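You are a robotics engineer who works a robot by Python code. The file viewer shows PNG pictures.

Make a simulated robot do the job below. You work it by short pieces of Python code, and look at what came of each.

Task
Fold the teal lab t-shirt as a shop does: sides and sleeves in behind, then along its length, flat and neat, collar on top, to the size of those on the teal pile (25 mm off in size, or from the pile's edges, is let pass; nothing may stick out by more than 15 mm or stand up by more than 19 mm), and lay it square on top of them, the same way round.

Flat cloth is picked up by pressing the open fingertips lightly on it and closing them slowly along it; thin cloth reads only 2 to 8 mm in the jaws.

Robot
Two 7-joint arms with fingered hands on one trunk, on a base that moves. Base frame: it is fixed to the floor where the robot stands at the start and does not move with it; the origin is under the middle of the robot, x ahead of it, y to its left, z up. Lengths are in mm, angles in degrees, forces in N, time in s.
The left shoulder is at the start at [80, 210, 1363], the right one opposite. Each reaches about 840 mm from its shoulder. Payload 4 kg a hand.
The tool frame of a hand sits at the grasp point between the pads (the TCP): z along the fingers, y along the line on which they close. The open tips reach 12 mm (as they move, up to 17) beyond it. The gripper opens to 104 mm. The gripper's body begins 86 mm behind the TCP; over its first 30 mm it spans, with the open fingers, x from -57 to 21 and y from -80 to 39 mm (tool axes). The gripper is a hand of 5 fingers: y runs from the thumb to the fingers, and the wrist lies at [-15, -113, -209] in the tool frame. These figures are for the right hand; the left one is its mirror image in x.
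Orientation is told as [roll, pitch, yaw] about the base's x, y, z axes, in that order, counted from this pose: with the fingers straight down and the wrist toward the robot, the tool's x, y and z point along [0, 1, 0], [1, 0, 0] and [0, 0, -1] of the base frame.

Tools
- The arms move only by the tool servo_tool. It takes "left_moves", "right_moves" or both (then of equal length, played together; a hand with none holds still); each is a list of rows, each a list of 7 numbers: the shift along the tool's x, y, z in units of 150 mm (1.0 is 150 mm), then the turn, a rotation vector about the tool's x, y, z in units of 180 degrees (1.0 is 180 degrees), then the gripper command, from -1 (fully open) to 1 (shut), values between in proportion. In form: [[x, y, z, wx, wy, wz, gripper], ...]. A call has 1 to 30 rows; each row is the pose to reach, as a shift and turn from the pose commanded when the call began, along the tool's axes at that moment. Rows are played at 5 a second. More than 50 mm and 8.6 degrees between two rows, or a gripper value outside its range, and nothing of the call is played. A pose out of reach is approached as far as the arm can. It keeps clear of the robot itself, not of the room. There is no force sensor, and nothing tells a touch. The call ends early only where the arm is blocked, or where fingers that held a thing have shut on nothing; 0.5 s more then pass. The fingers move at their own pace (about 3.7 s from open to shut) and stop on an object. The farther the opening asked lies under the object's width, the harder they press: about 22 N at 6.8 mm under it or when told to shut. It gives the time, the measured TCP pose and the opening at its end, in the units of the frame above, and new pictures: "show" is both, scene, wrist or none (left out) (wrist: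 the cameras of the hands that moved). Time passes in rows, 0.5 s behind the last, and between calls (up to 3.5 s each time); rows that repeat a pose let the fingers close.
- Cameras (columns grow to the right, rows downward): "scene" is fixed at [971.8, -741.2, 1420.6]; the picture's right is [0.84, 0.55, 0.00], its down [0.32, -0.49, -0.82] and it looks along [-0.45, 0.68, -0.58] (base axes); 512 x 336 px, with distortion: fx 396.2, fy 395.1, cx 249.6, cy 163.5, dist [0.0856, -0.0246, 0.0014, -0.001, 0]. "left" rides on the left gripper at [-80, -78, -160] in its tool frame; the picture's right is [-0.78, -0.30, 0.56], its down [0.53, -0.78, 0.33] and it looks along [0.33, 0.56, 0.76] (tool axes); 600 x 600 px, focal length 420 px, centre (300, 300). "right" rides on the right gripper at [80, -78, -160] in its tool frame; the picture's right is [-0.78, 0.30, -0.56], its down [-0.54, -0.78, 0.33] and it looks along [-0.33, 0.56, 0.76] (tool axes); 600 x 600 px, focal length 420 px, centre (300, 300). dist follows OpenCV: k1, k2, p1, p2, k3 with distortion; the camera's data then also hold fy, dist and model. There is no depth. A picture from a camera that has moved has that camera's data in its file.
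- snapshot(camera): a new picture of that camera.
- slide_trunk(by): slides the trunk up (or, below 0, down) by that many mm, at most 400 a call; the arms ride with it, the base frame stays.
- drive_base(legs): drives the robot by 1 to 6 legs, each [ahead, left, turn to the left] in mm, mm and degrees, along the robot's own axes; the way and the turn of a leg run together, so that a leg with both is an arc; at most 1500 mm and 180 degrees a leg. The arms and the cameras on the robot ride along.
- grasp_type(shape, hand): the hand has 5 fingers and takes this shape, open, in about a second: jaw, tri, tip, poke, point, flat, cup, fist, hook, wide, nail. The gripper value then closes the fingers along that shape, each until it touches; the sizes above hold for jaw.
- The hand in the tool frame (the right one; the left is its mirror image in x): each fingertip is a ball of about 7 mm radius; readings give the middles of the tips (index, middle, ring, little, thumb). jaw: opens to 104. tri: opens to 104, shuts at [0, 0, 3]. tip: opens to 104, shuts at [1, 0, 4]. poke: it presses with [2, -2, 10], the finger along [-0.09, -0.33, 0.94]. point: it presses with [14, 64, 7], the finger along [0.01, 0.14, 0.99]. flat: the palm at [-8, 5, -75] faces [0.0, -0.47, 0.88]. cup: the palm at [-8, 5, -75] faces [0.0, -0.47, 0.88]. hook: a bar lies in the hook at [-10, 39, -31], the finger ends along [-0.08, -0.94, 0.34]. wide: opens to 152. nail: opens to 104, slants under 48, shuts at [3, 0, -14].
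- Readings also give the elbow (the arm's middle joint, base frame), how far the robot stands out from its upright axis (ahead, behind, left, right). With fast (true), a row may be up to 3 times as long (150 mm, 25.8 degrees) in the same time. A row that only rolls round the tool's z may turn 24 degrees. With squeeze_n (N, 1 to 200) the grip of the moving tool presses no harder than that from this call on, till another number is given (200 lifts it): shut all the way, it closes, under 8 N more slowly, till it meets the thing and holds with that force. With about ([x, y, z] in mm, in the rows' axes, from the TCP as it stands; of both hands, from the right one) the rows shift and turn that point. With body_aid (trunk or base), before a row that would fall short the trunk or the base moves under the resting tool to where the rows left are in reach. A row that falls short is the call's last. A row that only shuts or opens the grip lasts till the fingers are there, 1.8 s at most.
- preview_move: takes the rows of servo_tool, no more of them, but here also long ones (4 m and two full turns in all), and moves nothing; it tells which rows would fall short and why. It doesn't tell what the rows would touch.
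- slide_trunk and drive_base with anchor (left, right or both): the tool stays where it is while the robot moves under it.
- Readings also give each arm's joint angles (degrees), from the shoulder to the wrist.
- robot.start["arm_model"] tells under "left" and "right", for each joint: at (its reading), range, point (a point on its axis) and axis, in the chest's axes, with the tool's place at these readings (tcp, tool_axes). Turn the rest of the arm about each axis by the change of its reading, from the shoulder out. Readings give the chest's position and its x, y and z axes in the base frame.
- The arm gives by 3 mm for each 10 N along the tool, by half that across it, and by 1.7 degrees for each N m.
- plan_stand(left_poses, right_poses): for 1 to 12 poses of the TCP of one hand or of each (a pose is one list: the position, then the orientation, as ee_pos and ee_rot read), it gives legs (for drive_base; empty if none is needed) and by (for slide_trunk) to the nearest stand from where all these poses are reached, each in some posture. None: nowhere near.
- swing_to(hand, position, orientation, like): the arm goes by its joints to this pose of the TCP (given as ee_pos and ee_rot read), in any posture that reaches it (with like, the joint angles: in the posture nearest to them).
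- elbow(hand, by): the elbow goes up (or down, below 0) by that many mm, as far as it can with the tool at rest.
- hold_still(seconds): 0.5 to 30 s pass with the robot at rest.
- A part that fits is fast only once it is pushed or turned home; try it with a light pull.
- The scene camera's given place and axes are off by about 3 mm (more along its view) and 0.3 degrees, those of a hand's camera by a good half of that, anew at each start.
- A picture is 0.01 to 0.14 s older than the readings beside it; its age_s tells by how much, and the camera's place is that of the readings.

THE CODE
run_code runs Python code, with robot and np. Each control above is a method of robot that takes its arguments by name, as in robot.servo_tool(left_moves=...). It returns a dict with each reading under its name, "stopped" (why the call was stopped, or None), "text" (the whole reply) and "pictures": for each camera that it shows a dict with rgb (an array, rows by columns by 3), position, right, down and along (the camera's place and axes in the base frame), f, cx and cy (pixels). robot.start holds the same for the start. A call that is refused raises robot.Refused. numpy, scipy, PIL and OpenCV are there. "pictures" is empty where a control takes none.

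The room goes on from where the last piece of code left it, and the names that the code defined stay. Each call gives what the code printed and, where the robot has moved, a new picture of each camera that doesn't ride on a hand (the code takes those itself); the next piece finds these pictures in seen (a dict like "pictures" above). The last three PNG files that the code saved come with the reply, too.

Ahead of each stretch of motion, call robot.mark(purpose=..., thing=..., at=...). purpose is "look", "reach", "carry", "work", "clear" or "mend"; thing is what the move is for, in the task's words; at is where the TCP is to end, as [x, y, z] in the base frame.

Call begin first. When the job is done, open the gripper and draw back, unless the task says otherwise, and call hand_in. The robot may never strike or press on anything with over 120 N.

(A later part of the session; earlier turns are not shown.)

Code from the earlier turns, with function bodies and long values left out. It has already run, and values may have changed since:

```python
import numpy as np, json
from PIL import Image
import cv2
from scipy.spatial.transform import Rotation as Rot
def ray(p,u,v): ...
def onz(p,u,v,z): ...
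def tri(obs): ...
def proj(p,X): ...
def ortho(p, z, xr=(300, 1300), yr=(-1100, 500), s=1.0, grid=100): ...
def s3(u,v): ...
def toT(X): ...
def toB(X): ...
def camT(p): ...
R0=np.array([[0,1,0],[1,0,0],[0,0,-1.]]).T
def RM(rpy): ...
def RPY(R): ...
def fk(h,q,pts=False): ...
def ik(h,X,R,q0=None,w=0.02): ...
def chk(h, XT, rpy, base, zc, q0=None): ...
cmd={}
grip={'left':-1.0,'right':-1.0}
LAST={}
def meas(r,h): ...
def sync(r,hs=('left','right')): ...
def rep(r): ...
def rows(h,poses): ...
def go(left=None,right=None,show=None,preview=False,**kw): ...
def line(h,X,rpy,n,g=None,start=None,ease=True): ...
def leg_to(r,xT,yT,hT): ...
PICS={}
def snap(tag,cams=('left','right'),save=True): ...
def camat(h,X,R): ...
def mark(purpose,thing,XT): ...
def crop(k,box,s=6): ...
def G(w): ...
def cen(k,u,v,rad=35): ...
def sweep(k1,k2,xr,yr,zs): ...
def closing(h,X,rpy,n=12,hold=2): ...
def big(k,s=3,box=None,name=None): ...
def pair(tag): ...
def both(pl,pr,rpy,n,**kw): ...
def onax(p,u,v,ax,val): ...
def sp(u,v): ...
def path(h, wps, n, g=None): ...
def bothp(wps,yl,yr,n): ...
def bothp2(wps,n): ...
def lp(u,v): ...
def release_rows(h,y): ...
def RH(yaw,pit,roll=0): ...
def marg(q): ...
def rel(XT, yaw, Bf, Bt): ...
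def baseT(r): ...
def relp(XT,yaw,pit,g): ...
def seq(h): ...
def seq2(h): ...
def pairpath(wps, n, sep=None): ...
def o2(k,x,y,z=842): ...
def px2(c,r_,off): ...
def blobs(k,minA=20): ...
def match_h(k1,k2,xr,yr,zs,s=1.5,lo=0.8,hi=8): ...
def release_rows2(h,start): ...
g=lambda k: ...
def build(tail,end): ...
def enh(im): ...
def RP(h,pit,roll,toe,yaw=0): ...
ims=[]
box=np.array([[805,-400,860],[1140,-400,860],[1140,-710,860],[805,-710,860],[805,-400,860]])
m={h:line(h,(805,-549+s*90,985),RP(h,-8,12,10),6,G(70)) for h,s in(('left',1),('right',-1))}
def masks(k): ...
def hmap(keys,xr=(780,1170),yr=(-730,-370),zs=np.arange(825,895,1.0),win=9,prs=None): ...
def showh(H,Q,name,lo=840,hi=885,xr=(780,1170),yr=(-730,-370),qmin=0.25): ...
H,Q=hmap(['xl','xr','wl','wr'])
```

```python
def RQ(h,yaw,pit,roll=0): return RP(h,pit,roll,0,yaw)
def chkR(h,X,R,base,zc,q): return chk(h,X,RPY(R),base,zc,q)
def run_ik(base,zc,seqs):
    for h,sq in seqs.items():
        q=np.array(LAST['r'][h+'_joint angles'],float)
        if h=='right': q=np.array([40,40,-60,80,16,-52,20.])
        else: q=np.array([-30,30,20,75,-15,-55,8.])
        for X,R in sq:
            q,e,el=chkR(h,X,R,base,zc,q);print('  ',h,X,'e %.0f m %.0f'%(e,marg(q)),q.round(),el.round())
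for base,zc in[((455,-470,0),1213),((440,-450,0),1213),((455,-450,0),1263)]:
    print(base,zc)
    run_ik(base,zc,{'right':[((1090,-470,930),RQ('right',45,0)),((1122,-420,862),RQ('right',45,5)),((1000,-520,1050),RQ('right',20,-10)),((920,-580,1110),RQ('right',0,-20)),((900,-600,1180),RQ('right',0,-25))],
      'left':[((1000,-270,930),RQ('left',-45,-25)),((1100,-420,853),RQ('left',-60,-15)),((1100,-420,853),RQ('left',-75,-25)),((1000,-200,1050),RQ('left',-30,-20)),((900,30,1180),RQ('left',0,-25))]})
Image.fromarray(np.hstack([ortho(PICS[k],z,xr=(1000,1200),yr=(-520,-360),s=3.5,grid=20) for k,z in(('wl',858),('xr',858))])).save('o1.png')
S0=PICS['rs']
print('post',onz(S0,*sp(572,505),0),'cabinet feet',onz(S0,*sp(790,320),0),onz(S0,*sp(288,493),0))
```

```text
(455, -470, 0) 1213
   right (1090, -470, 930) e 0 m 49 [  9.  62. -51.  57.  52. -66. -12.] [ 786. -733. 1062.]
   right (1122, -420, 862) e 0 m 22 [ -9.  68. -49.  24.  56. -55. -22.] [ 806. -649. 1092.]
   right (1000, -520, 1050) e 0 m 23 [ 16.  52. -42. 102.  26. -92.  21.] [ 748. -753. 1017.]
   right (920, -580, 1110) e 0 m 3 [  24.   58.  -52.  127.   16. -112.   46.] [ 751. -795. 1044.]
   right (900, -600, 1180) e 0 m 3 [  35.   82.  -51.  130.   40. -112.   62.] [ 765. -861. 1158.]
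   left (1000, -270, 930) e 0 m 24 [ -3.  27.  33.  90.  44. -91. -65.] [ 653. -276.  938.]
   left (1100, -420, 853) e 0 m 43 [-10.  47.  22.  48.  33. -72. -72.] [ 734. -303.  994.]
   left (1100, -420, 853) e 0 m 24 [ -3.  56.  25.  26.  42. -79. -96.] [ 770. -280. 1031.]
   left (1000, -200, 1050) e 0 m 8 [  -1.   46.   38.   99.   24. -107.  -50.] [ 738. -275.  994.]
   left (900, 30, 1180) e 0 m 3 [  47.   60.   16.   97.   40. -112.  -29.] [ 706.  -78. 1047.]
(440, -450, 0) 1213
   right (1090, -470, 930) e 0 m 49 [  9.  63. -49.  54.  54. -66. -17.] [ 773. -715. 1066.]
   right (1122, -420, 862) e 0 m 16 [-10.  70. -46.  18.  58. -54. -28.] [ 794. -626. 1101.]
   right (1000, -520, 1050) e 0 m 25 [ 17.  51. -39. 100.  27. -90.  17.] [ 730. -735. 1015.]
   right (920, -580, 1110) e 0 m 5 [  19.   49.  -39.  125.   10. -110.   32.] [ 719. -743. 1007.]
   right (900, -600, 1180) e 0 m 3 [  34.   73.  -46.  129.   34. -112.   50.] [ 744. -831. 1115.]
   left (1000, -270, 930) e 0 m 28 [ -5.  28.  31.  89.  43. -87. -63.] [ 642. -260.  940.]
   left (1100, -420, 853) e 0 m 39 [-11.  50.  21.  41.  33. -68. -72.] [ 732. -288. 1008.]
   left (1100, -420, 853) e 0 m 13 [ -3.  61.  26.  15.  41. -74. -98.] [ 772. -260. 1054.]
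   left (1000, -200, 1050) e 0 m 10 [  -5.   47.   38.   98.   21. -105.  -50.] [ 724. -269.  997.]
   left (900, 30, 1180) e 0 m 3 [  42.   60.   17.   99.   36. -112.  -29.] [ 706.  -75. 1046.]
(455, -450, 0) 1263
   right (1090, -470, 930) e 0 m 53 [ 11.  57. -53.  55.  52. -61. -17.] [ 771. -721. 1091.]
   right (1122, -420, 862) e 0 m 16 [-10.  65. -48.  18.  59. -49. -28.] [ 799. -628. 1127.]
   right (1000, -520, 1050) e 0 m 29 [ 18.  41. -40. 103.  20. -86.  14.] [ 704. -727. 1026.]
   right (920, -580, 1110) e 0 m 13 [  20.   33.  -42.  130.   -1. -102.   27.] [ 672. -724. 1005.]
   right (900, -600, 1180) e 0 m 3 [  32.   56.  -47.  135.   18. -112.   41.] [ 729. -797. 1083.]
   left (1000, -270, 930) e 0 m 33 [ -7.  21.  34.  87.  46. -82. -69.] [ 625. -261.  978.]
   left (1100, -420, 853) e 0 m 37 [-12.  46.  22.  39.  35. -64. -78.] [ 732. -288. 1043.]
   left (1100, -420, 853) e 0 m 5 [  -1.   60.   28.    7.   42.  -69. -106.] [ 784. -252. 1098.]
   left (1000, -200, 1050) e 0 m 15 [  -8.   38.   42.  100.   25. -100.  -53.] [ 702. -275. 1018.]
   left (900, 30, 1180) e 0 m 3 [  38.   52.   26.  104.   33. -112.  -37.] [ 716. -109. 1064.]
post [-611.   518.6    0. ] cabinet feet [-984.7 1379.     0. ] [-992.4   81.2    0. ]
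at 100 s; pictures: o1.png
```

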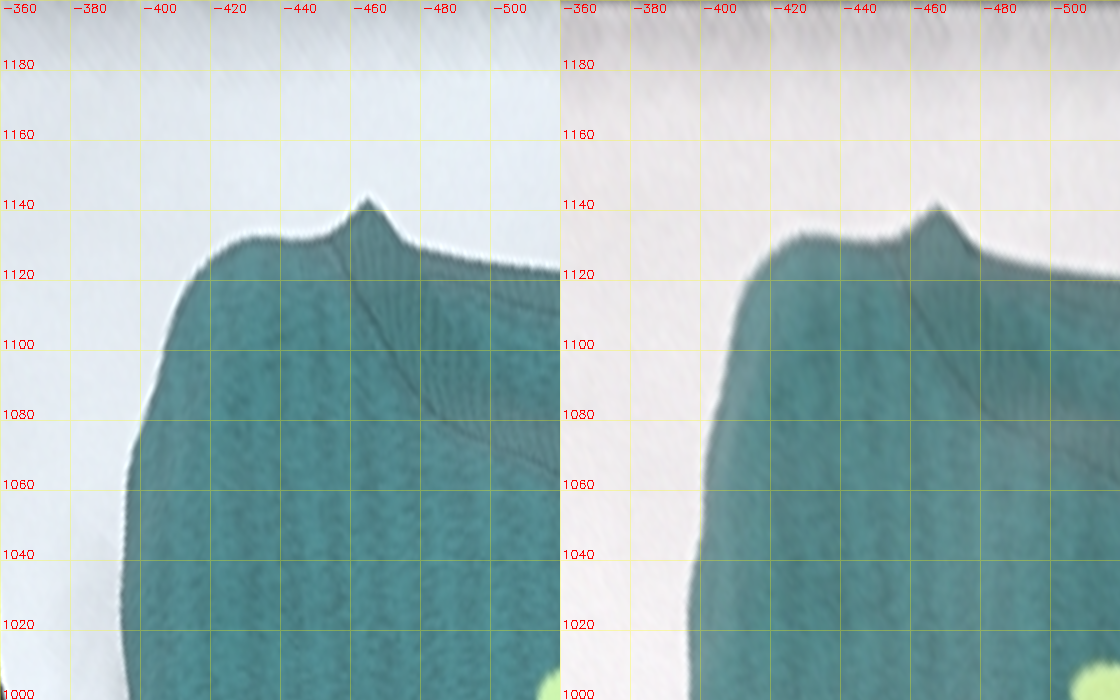

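```python
m=dict(right=line('right',(1022,-480,1075),RQ('right',46,0),11,G(50)),left=line('left',(935,-275,1070),RQ('left',-44,-25),11,G(44)))
print(np.array([np.linalg.norm(camat('left',a[0],a[1])['position']-camat('right',b[0],b[1])['position']) for a,b in zip(m['left'],m['right'])]))
pv=go(preview=True,**m);assert 'every row is in reach' in pv['text']
mark('mend','teal lab t-shirt, open it by its left corners to refold',(1092,-465,935))
r=go(**m)
r=robot.drive_base(legs=[leg_to(r,458,-462,0)]);sync(r);rep(r)
r=robot.slide_trunk(by=-140);sync(r);rep(r)
snap('y',('left','right'),save=False);pair('y')
```

```text
[124.2 134.4 147.8 164.1 182.5 201.9 221.4 240.  256.7 270.6 280.8]
every row is in reach
left fingertips at the last pose, as now bent (base frame): [[797.0, -615.0, 1083.0], [814.0, -608.0, 1084.0], [827.0, -599.0, 1087.0], [838.0, -590.0, 1098.0], [769.0, -544.0, 1048.0]]
right fingertips at the last pose, as now bent (base frame): [[831.0, -777.0, 1071.0], [839.0, -791.0, 1071.0], [847.0, -807.0, 1075.0], [855.0, -819.0, 1088.0], [758.0, -819.0, 1072.0]]
t 102.3 stopped None base [ 389.8 -477.7] 1.0 chest z 1364.0
  left [ 935.8 -274.4 1069.4] [ -0.1 -25.1 -43.9] w 44.2 dcmd [ 0.8  0.6 -0.6] q [-17.1, 30.6, 52.9, 90.7, 36.8, -94.2, -71.4] elb [ 599.7 -320.2 1100. ]
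  right [1022.5 -479.2 1074.6] [ 0.  -0.1 45.9] w 49.6 dcmd [ 0.5  0.8 -0.4] q [11.9, 60.1, -52.8, 61.5, 52.2, -66.3, -11.6] elb [ 721.4 -748.3 1204. ]
t 104.0 stopped None base [ 462.  -459.7] 0.10000000000000142 chest z 1364.0
  left [1008.8 -267.3 1068.5] [ -0.2 -25.1 -44.8] w 44.2 dcmd [0. 0. 0.] q [-17.1, 30.5, 52.9, 90.7, 36.8, -94.2, -71.3] elb [ 670.8 -308.1 1100. ]
  right [1091.6 -473.9 1074.1] [-0.  -0.1 44.8] w 49.7 dcmd [0. 0. 0.] q [11.9, 60.1, -52.8, 61.7, 52.1, -66.4, -11.5] elb [ 784.2 -739.4 1204. ]
t 106.3 stopped None base [ 461.8 -459.7] 0.10000000000000142 chest z 1223.8
  left [1007.3 -267.6  930.2] [ -0.1 -25.1 -44.8] w 44.2 dcmd [0. 0. 0.] q [-17.0, 30.8, 52.9, 90.7, 36.6, -94.3, -71.3] elb [ 671.8 -307.8  960. ]
  right [1090.3 -474.3  935.2] [ 0.  -0.2 44.8] w 49.7 dcmd [0. 0. 0.] q [11.8, 60.3, -52.9, 61.4, 52.3, -66.3, -11.5] elb [ 785.1 -739.  1065. ]
at 106 s; pictures: scene, y_pair.png
```

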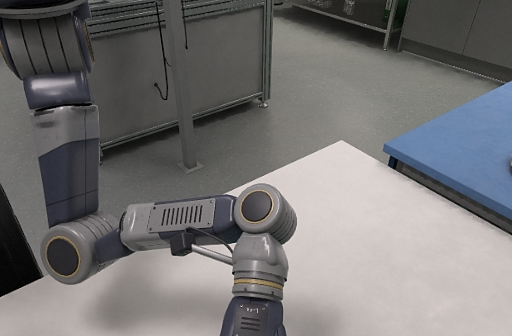

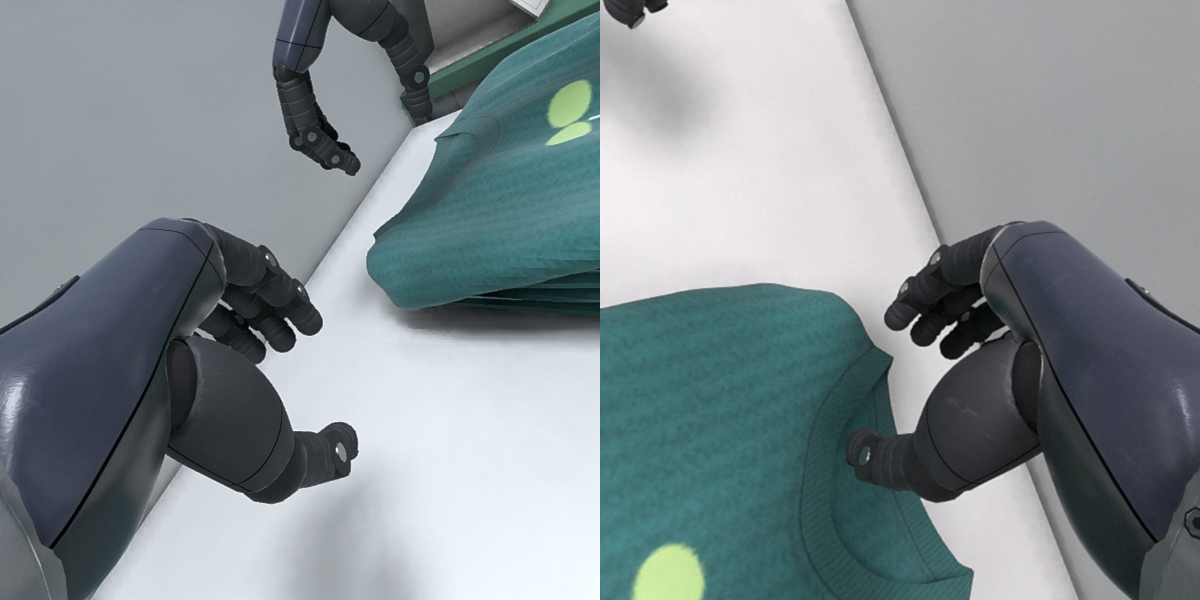

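```python
im=PICS['yl']['rgb'][200:360,350:600].astype('f4');im=(255*(im/255)**0.6).astype(np.uint8)
Image.fromarray(im).resize((1500,960),Image.BICUBIC).save('c1.png')
def side(k,y,xr=(950,1180),zr=(790,890),s=6):
    xs=np.arange(xr[1],xr[0],-1/s);zs_=np.arange(zr[1],zr[0],-1/s);X,Z=np.meshgrid(xs,zs_);u,v=proj(PICS[k],np.stack([X,np.full_like(X,y),Z],-1))
    im=cv2.remap(PICS[k]['rgb'],u.astype('f4'),v.astype('f4'),cv2.INTER_CUBIC);im=np.ascontiguousarray((255*(im/255.)**0.6).astype(np.uint8))
    for x in range(int(xr[0])+10,int(xr[1]),20): cv2.putText(im,str(x),(int((xr[1]-x)*s)-15,12),0,0.45,(255,0,0),1);cv2.line(im,(int((xr[1]-x)*s),14),(int((xr[1]-x)*s),24),(255,0,0),1)
    for z in range(int(zr[0])+10,int(zr[1]),10): cv2.putText(im,str(z),(0,int((zr[1]-z)*s)+4),0,0.45,(255,0,0),1);cv2.line(im,(30,int((zr[1]-z)*s)),(im.shape[1],int((zr[1]-z)*s)),(255,255,0),1)
    return im
Image.fromarray(side('yl',-405)).save('c2.png')
Image.fromarray(np.hstack([ortho(PICS[k],z,xr=(1000,1200),yr=(-520,-360),s=3.2,grid=20) for k,z in(('yr',856),('yl',856),('wl',856))])).save('o1.png')
print(PICS['yl']['position'],PICS['yr']['position'])
```

```text
[ 852.3 -227.2 1041.1] [ 978.6 -472.1 1095. ]
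at 106 s; pictures: c1.png, c2.png, o1.png
```

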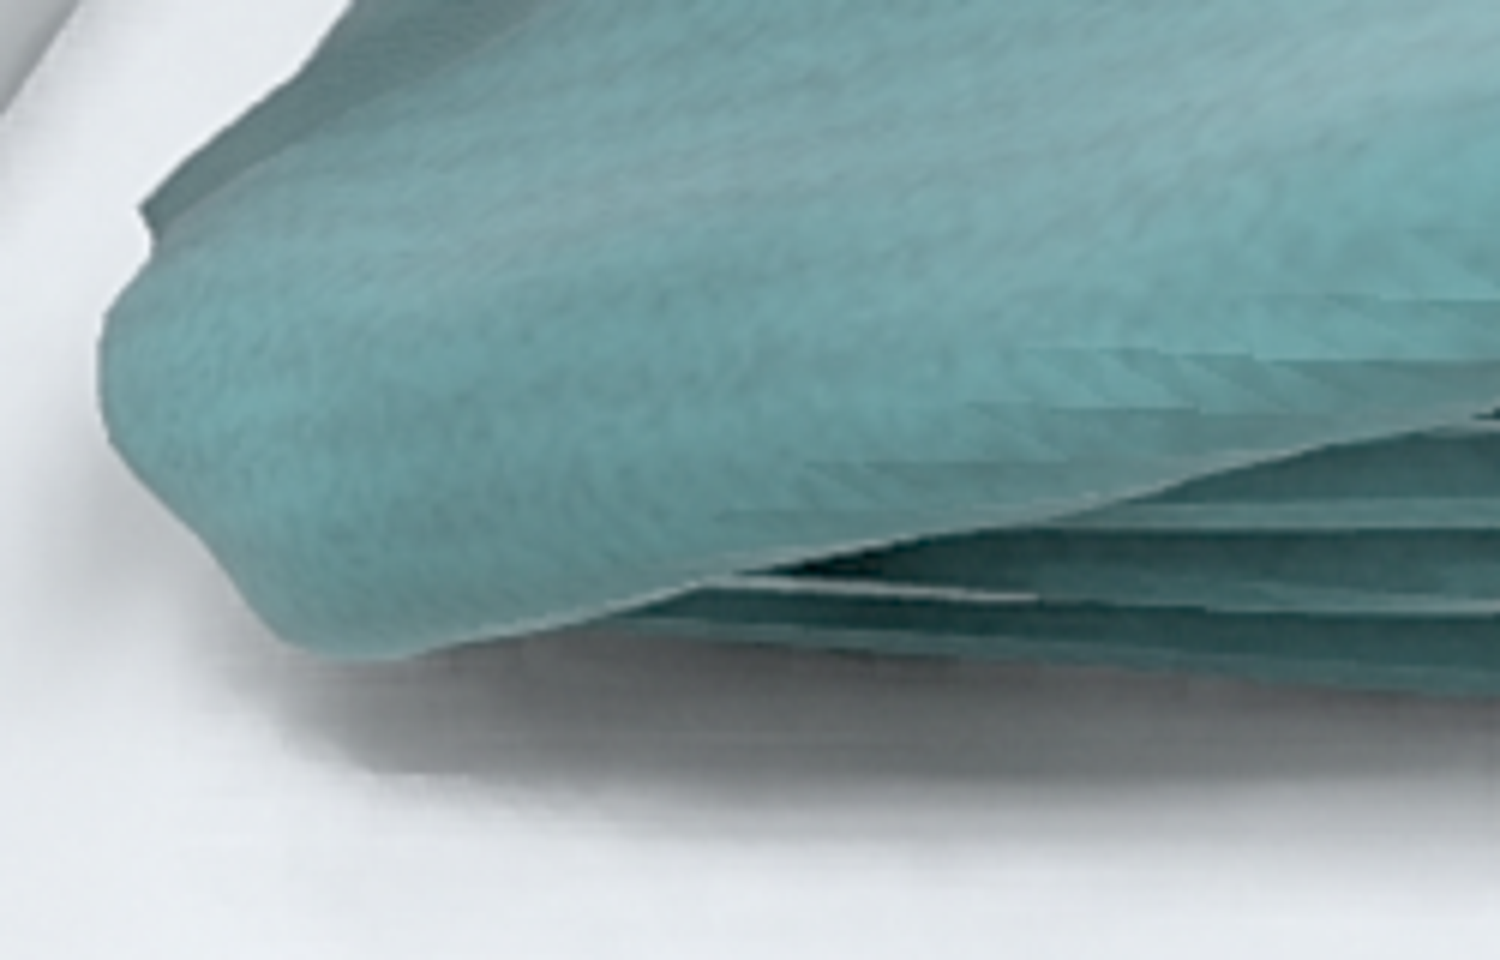

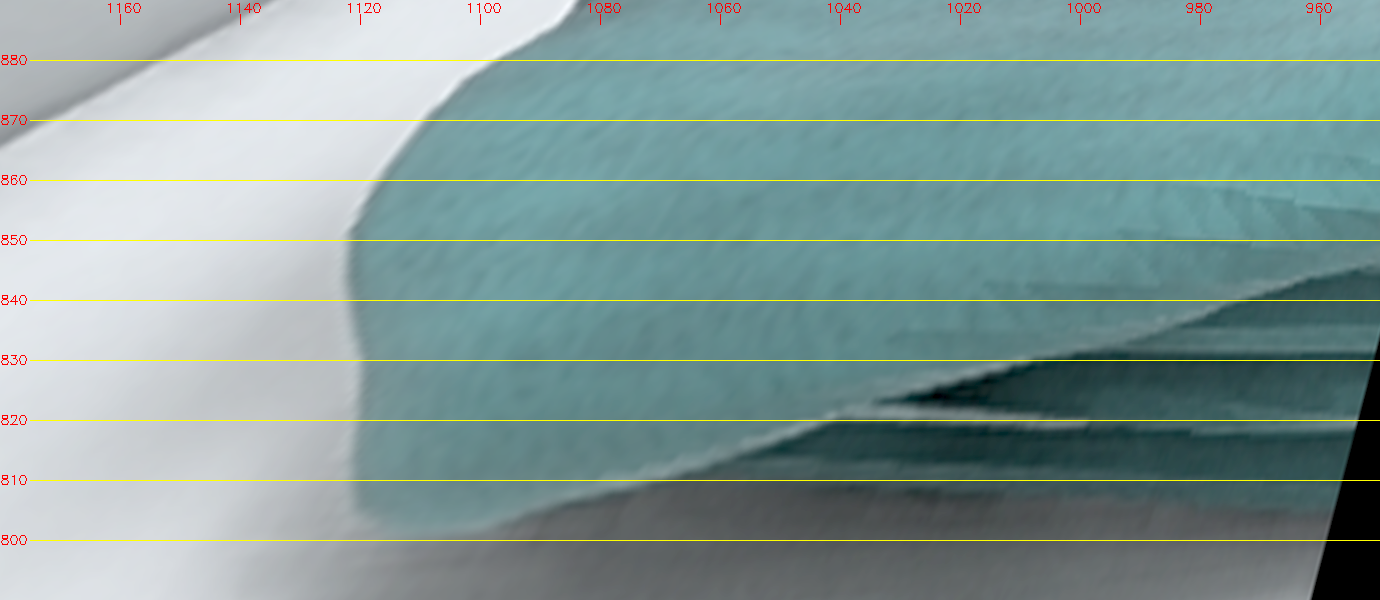

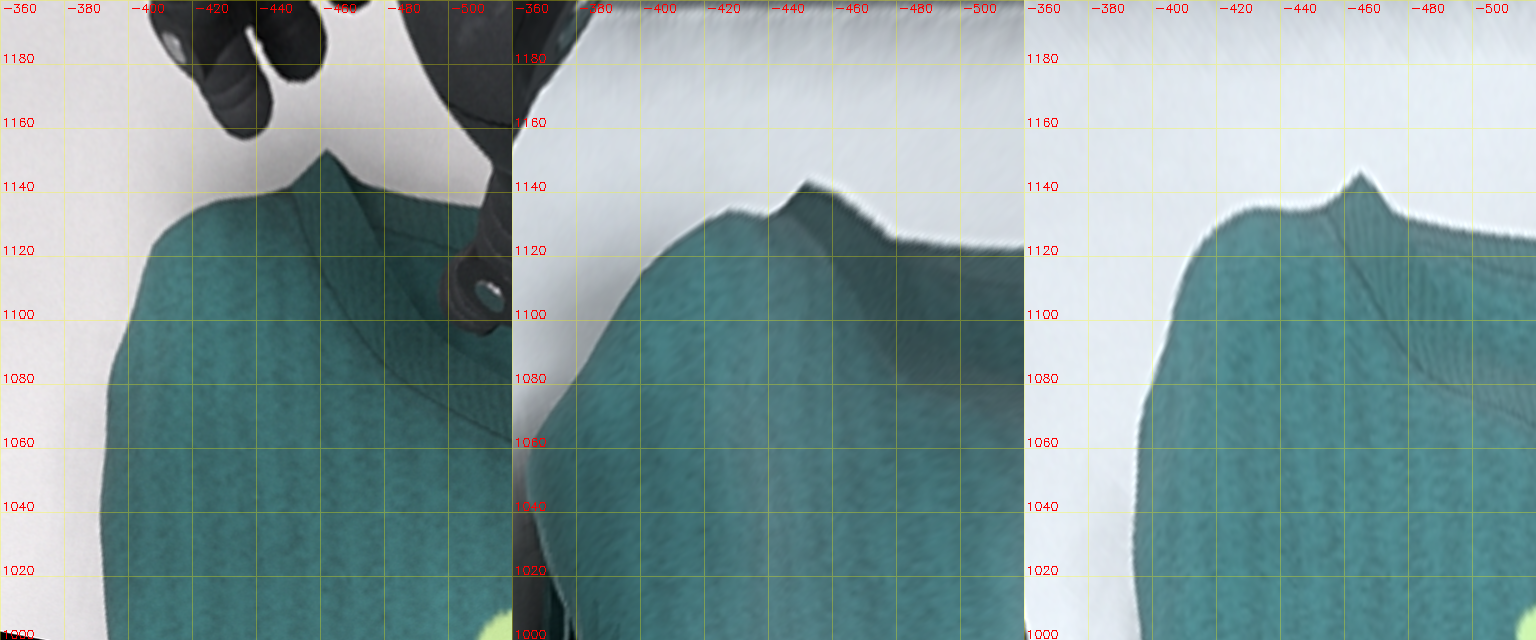

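```python
for nm,a,b,c in[('tip',(1153,-462),(1146,-465),(1144,-452.5)),('seam',(1142,-450.5),(1134.5,-454),(1133,-442))]:
    print(nm,tri([o2('yr',*a,856),o2('wl',*b,856),o2('yl',*c,856)]),tri([o2('yr',*a,856),o2('wl',*b,856)]))
XR_=(1040,1170);YR_=(-560,-380)
H,Q=hmap(['yr','wl','xr','yl'],xr=XR_,yr=YR_,win=6)
im=cv2.applyColorMap(np.clip((H-835)/40*255,0,255).astype(np.uint8),cv2.COLORMAP_TURBO)[...,::-1].copy();im[Q<0.25]=0;im=cv2.resize(im,None,fx=6,fy=6,interpolation=cv2.INTER_NEAREST)
for x in range(1050,1170,10):
    cv2.putText(im,str(x),(0,(1170-x)*6+4),0,0.45,(255,255,255),1)
    for y in range(-550,-385,10): cv2.putText(im,'%d'%(H[1170-x,-380-y]-800),((-380-y)*6-9,(1170-x)*6+4),0,0.45,(255,255,255),1)
for y in range(-550,-385,10): cv2.putText(im,str(y),((-380-y)*6-22,12),0,0.42,(255,255,255),1)
Image.fromarray(im).save('h1.png');big('yl',4,(250,0,480,200))
```

```text
tip (array([1158.8, -463.5,  847.1]), [2.0, 1.8, 0.4]) (array([1159.2, -463.5,  846.9]), [1.9, 1.9])
seam (array([1146.8, -452. ,  847.5]), [2.4, 2.0, 0.5]) (array([1147.7, -451.8,  846.8]), [2.2, 2.2])
at 106 s; pictures: h1.png, yl_big.png
```

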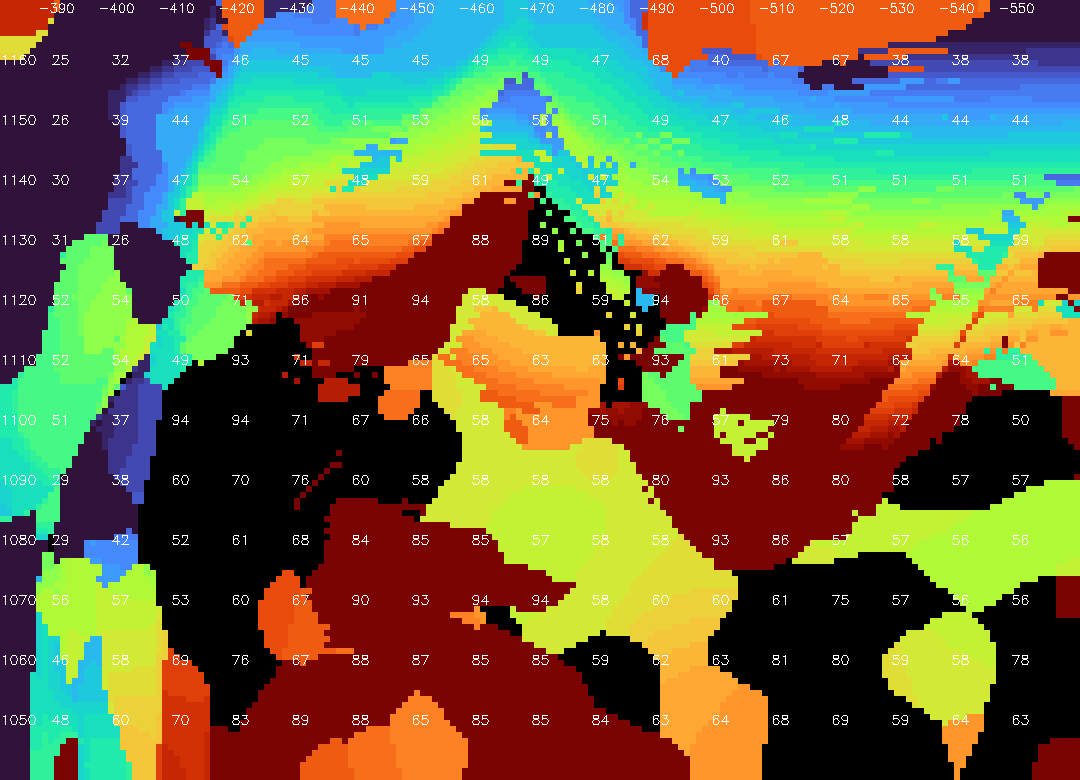

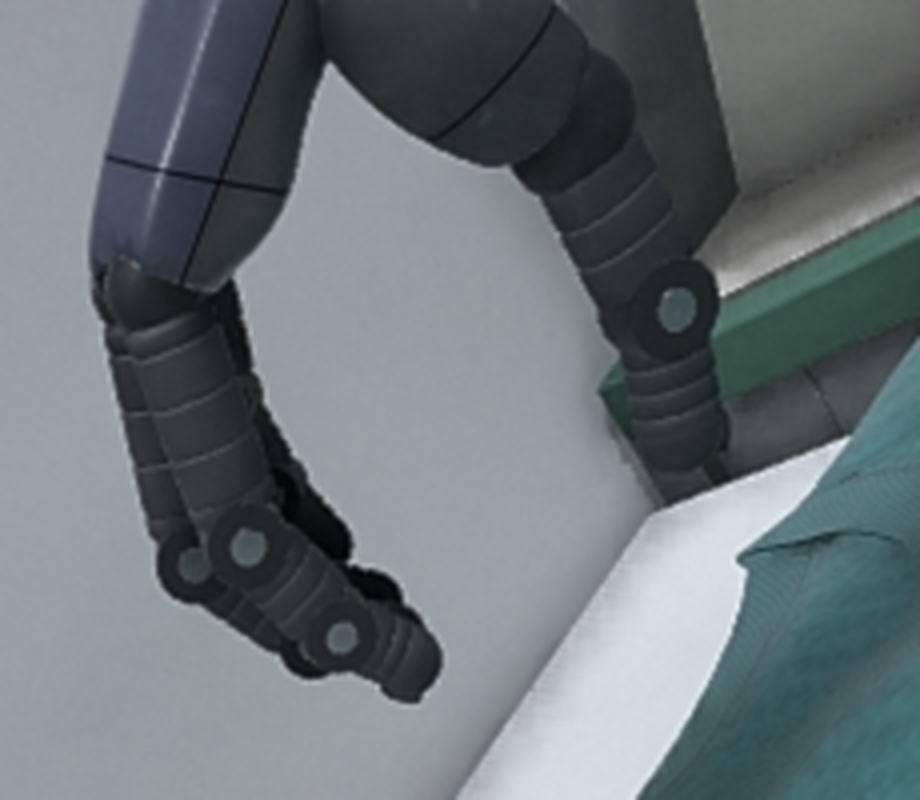

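```python
def byfinger(F,yaw,pit,w,h='right'):
    R=RQ(h,yaw,pit);return (np.array(F,float)-R@np.array([-2.5 if h=='right' else 2.5,w/2+7,4]),R,G(w))
Bn=(468,-425,20)
q=np.array(LAST['r']['right_joint angles'])
for F,yaw,pit in[((1175,-455,880),15,24),((1170,-454,834),10,30),((1146,-454,834),10,30),((1138,-454,860),10,8)]:
    X,R,g_=byfinger(F,yaw,pit,46);q,e,el=chkR('right',X,R,Bn,1224,q);print(X,'e %.0f m %.0f'%(e,marg(q)),q.round(),el.round(),'thumb',X+R@np.array([0,-30,3]))
q=np.array(LAST['r']['left_joint angles'])
for X,yaw,pit in[((1007,-268,930),-45,-25),((1100,-425,853),-45,-20),((1100,-425,853),-55,-15)]:
    q,e,el=chkR('left',X,RQ('left',yaw,pit),Bn,1224,q);print(X,'e %.0f m %.0f'%(e,marg(q)),q.round(),el.round())
mark('mend','teal lab t-shirt, open it by its left corners to refold',(1090,-474,935))
r=robot.drive_base(legs=[leg_to(LAST['r'],*Bn)],anchor='both');sync(r);rep(r);print([l for l in r['text'].split('\n') if 'reach' in l or 'short' in l or 'anchor' in l])
```

```text
[1149.5 -459.3  895.9] e 0 m 33 [ 25.  66. -53.  43.  44. -82.  13.] [ 880. -633. 1094.] thumb [1121.8 -466.7  905.3]
[1145.9 -455.7  852.5] e 0 m 26 [ 18.  67. -52.  28.  45. -79.  14.] [ 885. -602. 1098.] thumb [1118.9 -460.5  864.9]
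[1121.9 -455.7  852.5] e 0 m 32 [ 23.  63. -53.  40.  44. -83.  18.] [ 873. -624. 1078.] thumb [1094.9 -460.5  864.9]
[1108.9 -456.6  868.1] e 0 m 39 [ 38.  48. -58.  75.  26. -76.  29.] [ 811. -678. 1015.] thumb [1079.2 -461.8  869.3]
(1007, -268, 930) e 0 m 33 [-36.  38.  43.  76.  33. -82. -69.] [ 632. -260.  979.]
(1100, -425, 853) e 0 m 30 [-40.  54.  36.  32.  23. -47. -68.] [ 685. -291. 1037.]
(1100, -425, 853) e 0 m 12 [-33.  64.  34.  14.  21. -51. -75.] [ 723. -268. 1079.]
t 109.8 stopped None base [ 464.6 -427.5] 19.4 chest z 1224.4
  left [1009.  -271.2  928.9] [ -0.1 -24.9 -44.8] w 44.2 dcmd [0. 0. 0.] q [-35.0, 36.9, 41.2, 77.2, 33.5, -81.3, -67.5] elb [ 629.7 -259.3  976. ]
  right [1090.8 -478.4  934.2] [ 0.3 -0.1 44.6] w 49.7 dcmd [0. 0. 0.] q [47.8, 46.6, -50.3, 85.3, 47.5, -77.9, -14.6] elb [ 788.4 -710.2 1009. ]
[]
at 110 s; pictures: scene
```

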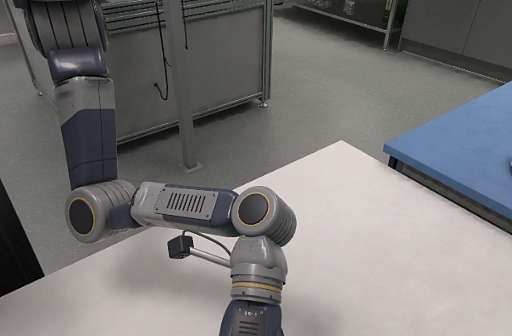

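```python
def poses_path(h,keys,ns):
    out=[];st=(cmd[h][0],cmd[h][1],grip[h])
    for (X,R,g_),n in zip(keys,ns):
        seg=line(h,X,R,n,g_,start=st,ease=False);out+=seg;st=seg[-1]
    return out
keys=[byfinger((1172,-456,885),18,22,46),byfinger((1174,-454,850),11,29,46),byfinger((1170,-454,834),10,30,46),byfinger((1149,-454,833),10,30,46)]
mr=poses_path('right',keys,[6,3,2,3])
pv=go(preview=True,right=mr);assert 'every row is in reach' in pv['text']
mark('mend','teal lab t-shirt, hook the left shoulder',mr[-1][0])
r=go(right=mr);print(r['right_fingertips'])
snap('z',('left','right'),save=False);pair('z');big('zl',4,(300,80,520,330))
```

```text
every row is in reach
right fingertips at the last pose, as now bent (base frame): [[928.0, -811.0, 833.0], [925.0, -827.0, 833.0], [924.0, -845.0, 836.0], [929.0, -861.0, 846.0], [871.0, -807.0, 866.0]]
t 113.0 stopped None base [ 464.7 -427.4] 19.4 chest z 1224.4
  left [1008.8 -270.9  929.2] [ -0.1 -24.9 -44.8] w 44.2 dcmd [-0.2  0.2  0.3] q [-35.1, 36.9, 41.2, 77.4, 33.5, -81.4, -67.5] elb [ 629.7 -259.3  975. ]
  right [1125.9 -455.3  852. ] [-0.1 29.7 10.1] w 46.3 dcmd [1.  0.4 0.5] q [20.8, 61.8, -47.6, 40.0, 38.4, -84.1, 17.2] elb [ 869.7 -617.8 1071. ]
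[[6.0, 30.3, 3.6], [-10.8, 31.4, 4.7], [-28.1, 31.4, -0.7], [-42.8, 33.7, -12.0], [-0.3, -30.7, 3.4]]
at 113 s; pictures: scene, z_pair.png, zl_big.png
```

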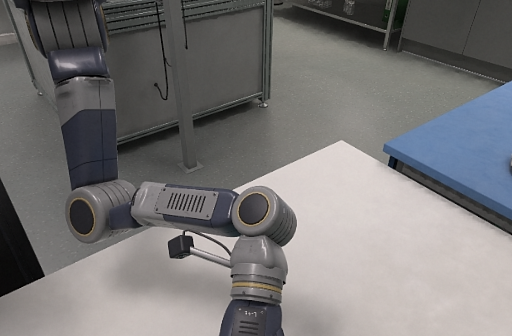

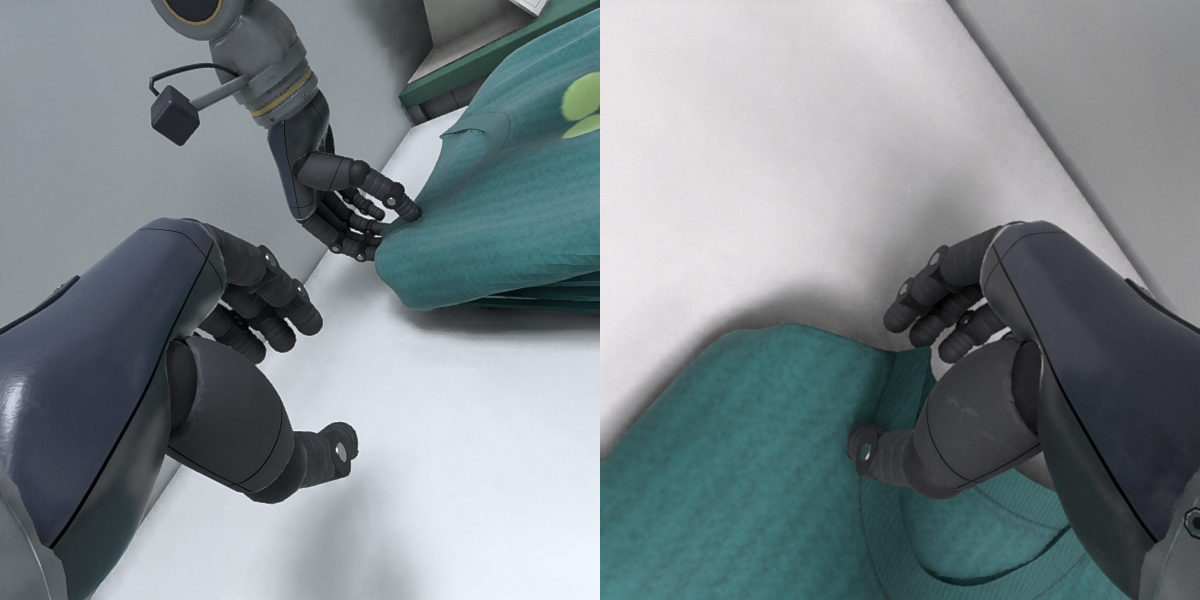

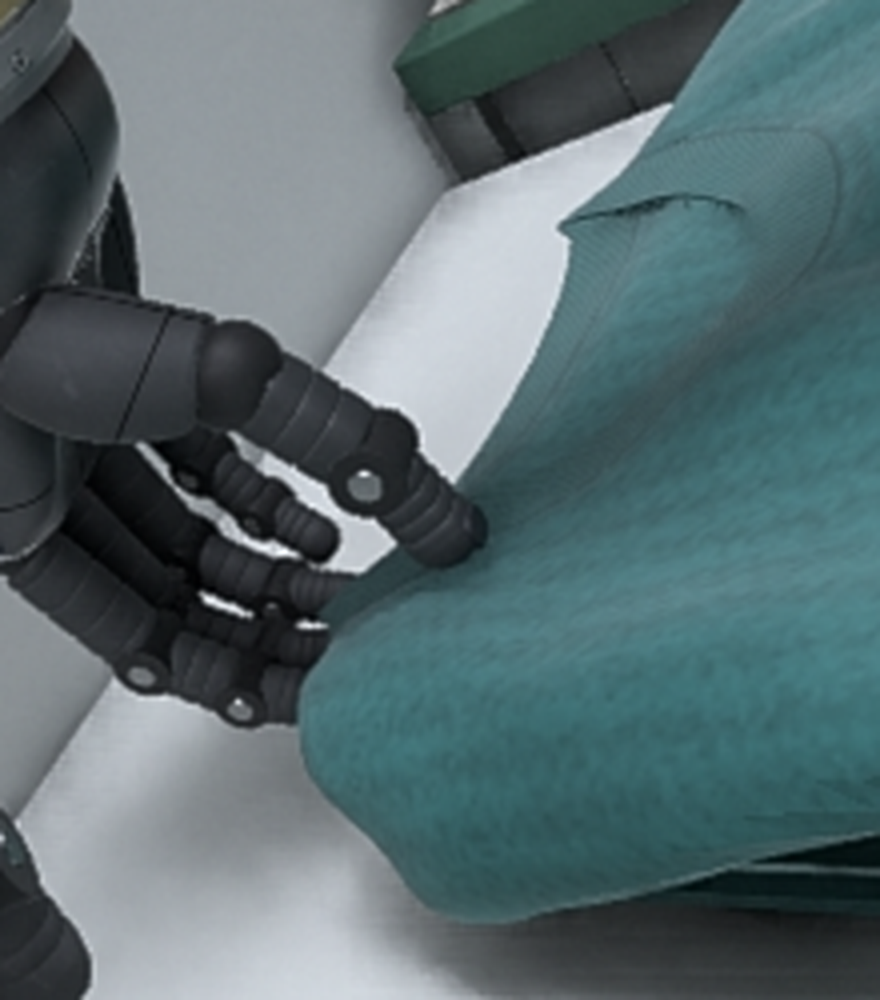

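```python
print(PICS['zr']['position'])
Image.fromarray(np.hstack([ortho(PICS['zr'],z,xr=(1040,1200),yr=(-520,-370),s=4.5,grid=10) for z in(835,855)])).save('o1.png')
print('tip',tri([(PICS['zr'],329,346.5),o2('yr',1153,-462,856),o2('wl',1146,-465,856),o2('yl',1144,-452.5,856)]))
print('seam',tri([(PICS['zr'],296,351.5),o2('yr',1142,-450.5,856),o2('wl',1134.5,-454,856),o2('yl',1133,-442,856)]))
print('tip',tri([(PICS['zr'],329,346.5),o2('yr',1153,-462,856)]),'seam',tri([(PICS['zr'],296,351.5),o2('yr',1142,-450.5,856)]))
big('zr',4,(150,280,400,480))
```

```text
[1124.2 -373.9 1029.3]
tip (array([1152.7, -461.8,  850.9]), [4.1, 3.2, 3.4, 2.3])
seam (array([1140.4, -450.4,  851.7]), [4.2, 3.7, 3.6, 2.5])
tip (array([1150.3, -460. ,  856. ]), [3.0, 3.0]) seam (array([1138. , -448.5,  858. ]), [3.1, 3.1])
at 113 s; pictures: o1.png, zr_big.png
```

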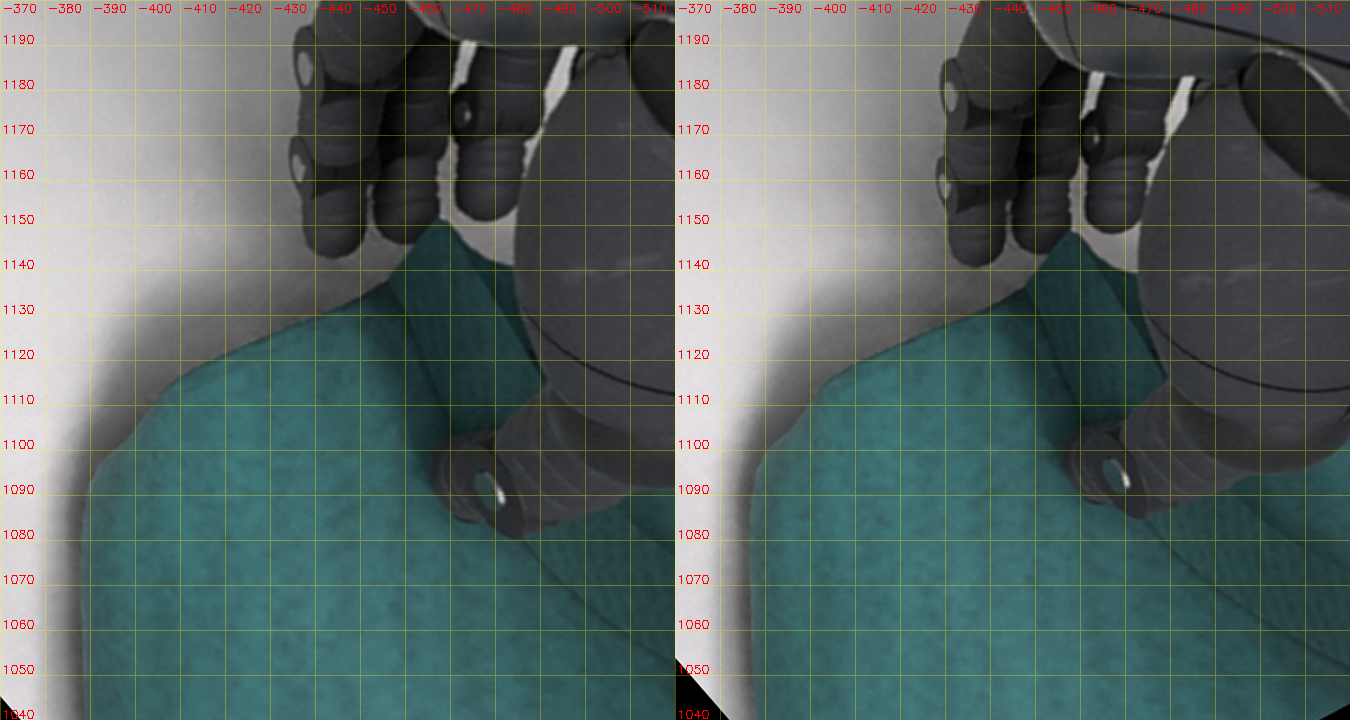

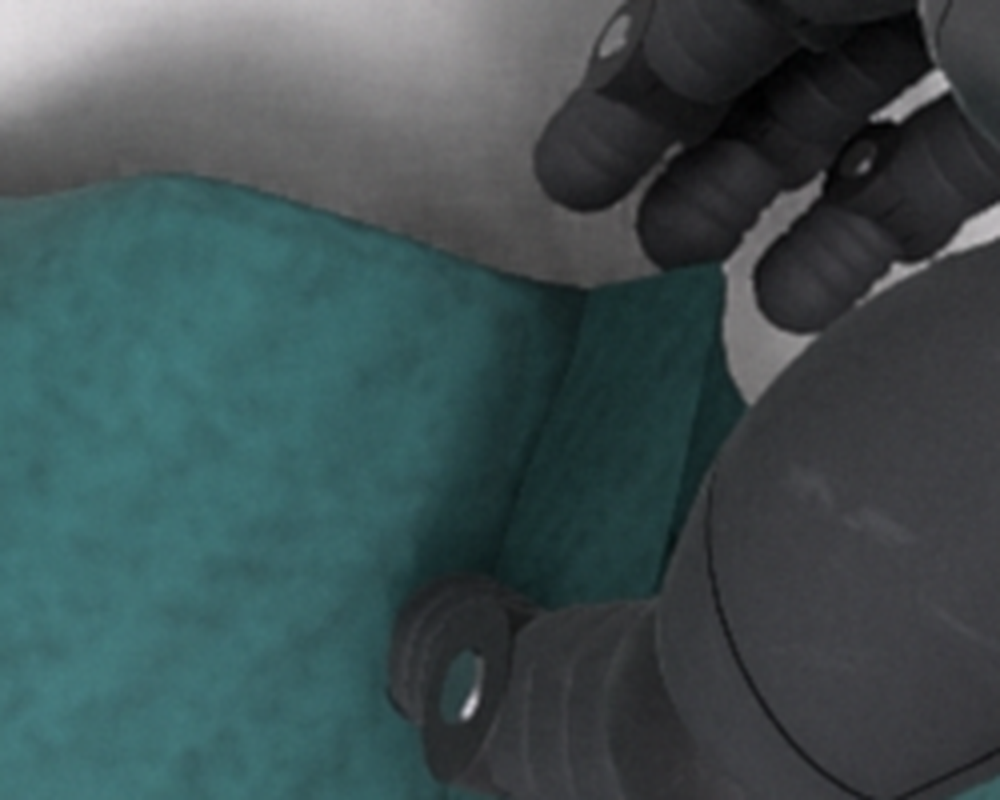

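```python
Tx,Tz=1096.,863.
keys=[]
for Fx,Fz in[(1142,838),(1139,850),(1133,859),(1122,863),(1110,864)]:
    w=max(np.hypot(Fx-Tx,Fz-Tz)-14,0);pit=np.degrees(np.arctan2(Tz-Fz,Fx-Tx))
    keys.append(byfinger((Fx,-455-(1149-Fx)*0.12,Fz),10,max(pit,0),w))
mr=poses_path('right',keys,[2,3,3,3,3]);mr=mr+[(mr[-1][0],mr[-1][1],1.0)]*2
mark('mend','teal lab t-shirt, pinch the left shoulder',mr[-1][0])
r=go(right=mr);print(r['right_fingertips'])
snap('A',('left','right'),save=False);pair('A');big('Al',4,(300,80,520,330))
```

```text
t 117.6 stopped None base [ 464.6 -427.5] 19.4 chest z 1223.8
  left [1008.8 -271.   929.1] [ -0.1 -24.9 -44.8] w 44.2 dcmd [-0.2  0.2  0.2] q [-35.0, 37.0, 41.2, 77.3, 33.5, -81.4, -67.5] elb [ 629.7 -259.3  975. ]
  right [1102.1 -457.2  869.1] [ 0.1 -0.1 10. ] w 3.6 dcmd [-0.5  1.2  1.1] q [41.3, 39.4, -57.8, 84.4, 16.0, -72.2, 29.5] elb [ 774.7 -681.1  985. ]
[[7.1, 9.6, 3.5], [-11.1, 7.2, 2.8], [-27.5, 9.1, -1.2], [-42.7, 5.8, -12.4], [0.6, -0.1, -0.2]]
at 118 s; pictures: scene, A_pair.png, Al_big.png
```

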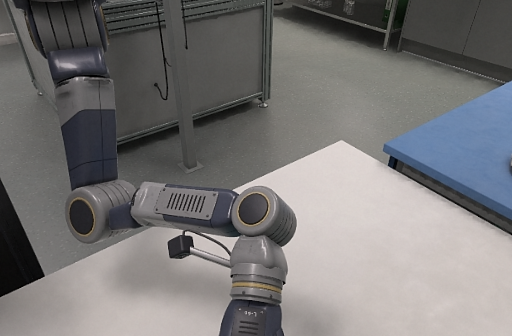

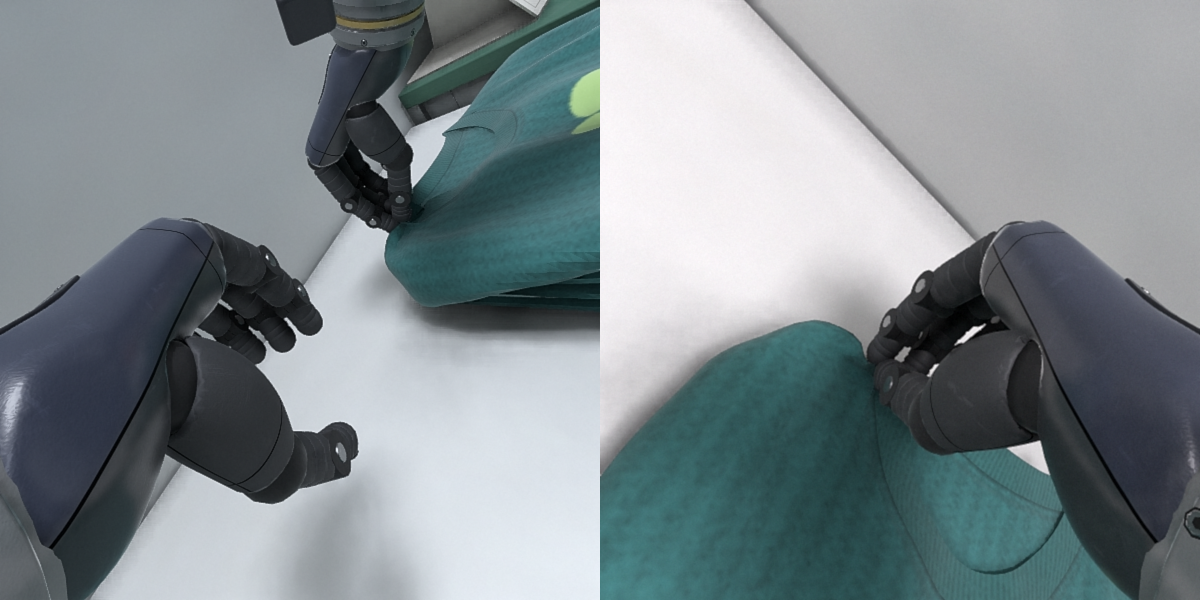

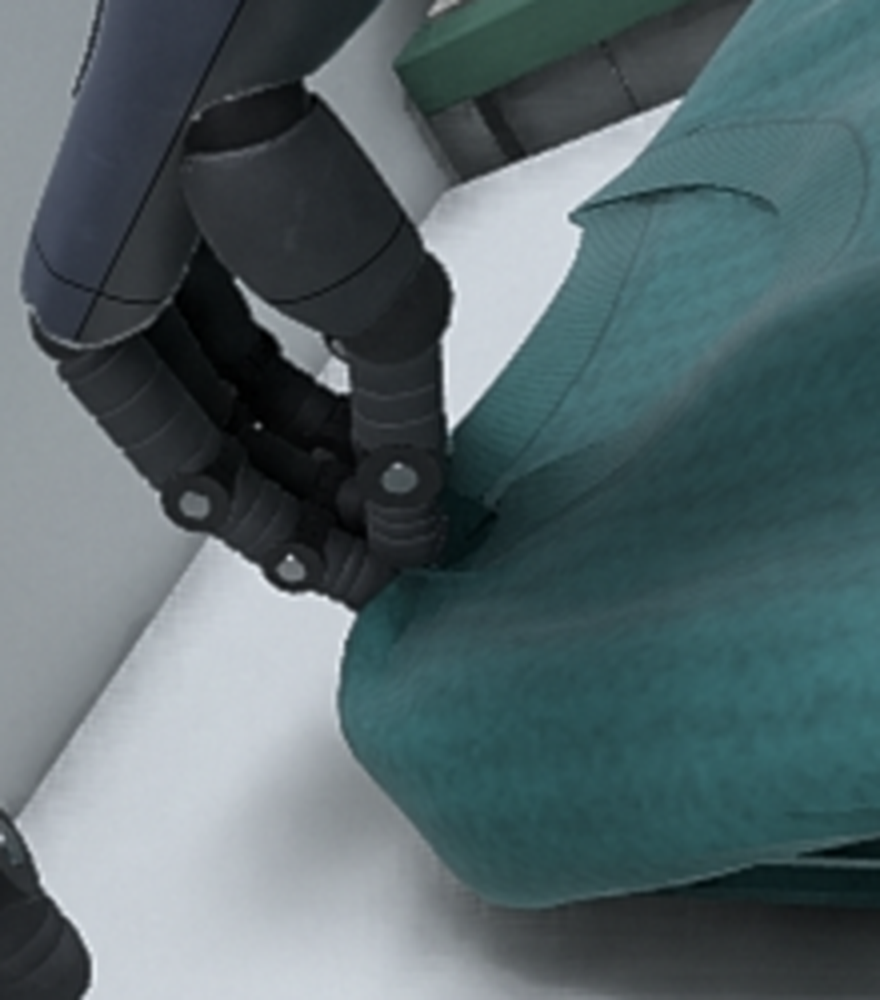

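```python
def gam(k,box,s,name,g_=0.55):
    im=PICS[k]['rgb'][box[1]:box[3],box[0]:box[2]].astype('f4');im=(255*(im/255)**g_).astype(np.uint8)
    Image.fromarray(im).resize((int(im.shape[1]*s),int(im.shape[0]*s)),Image.BICUBIC).save(name)
gam('Ar',(200,300,380,480),6,'c1.png');gam('Al',(355,180,455,270),11,'c2.png')
```

```text
at 118 s; pictures: c1.png, c2.png
```

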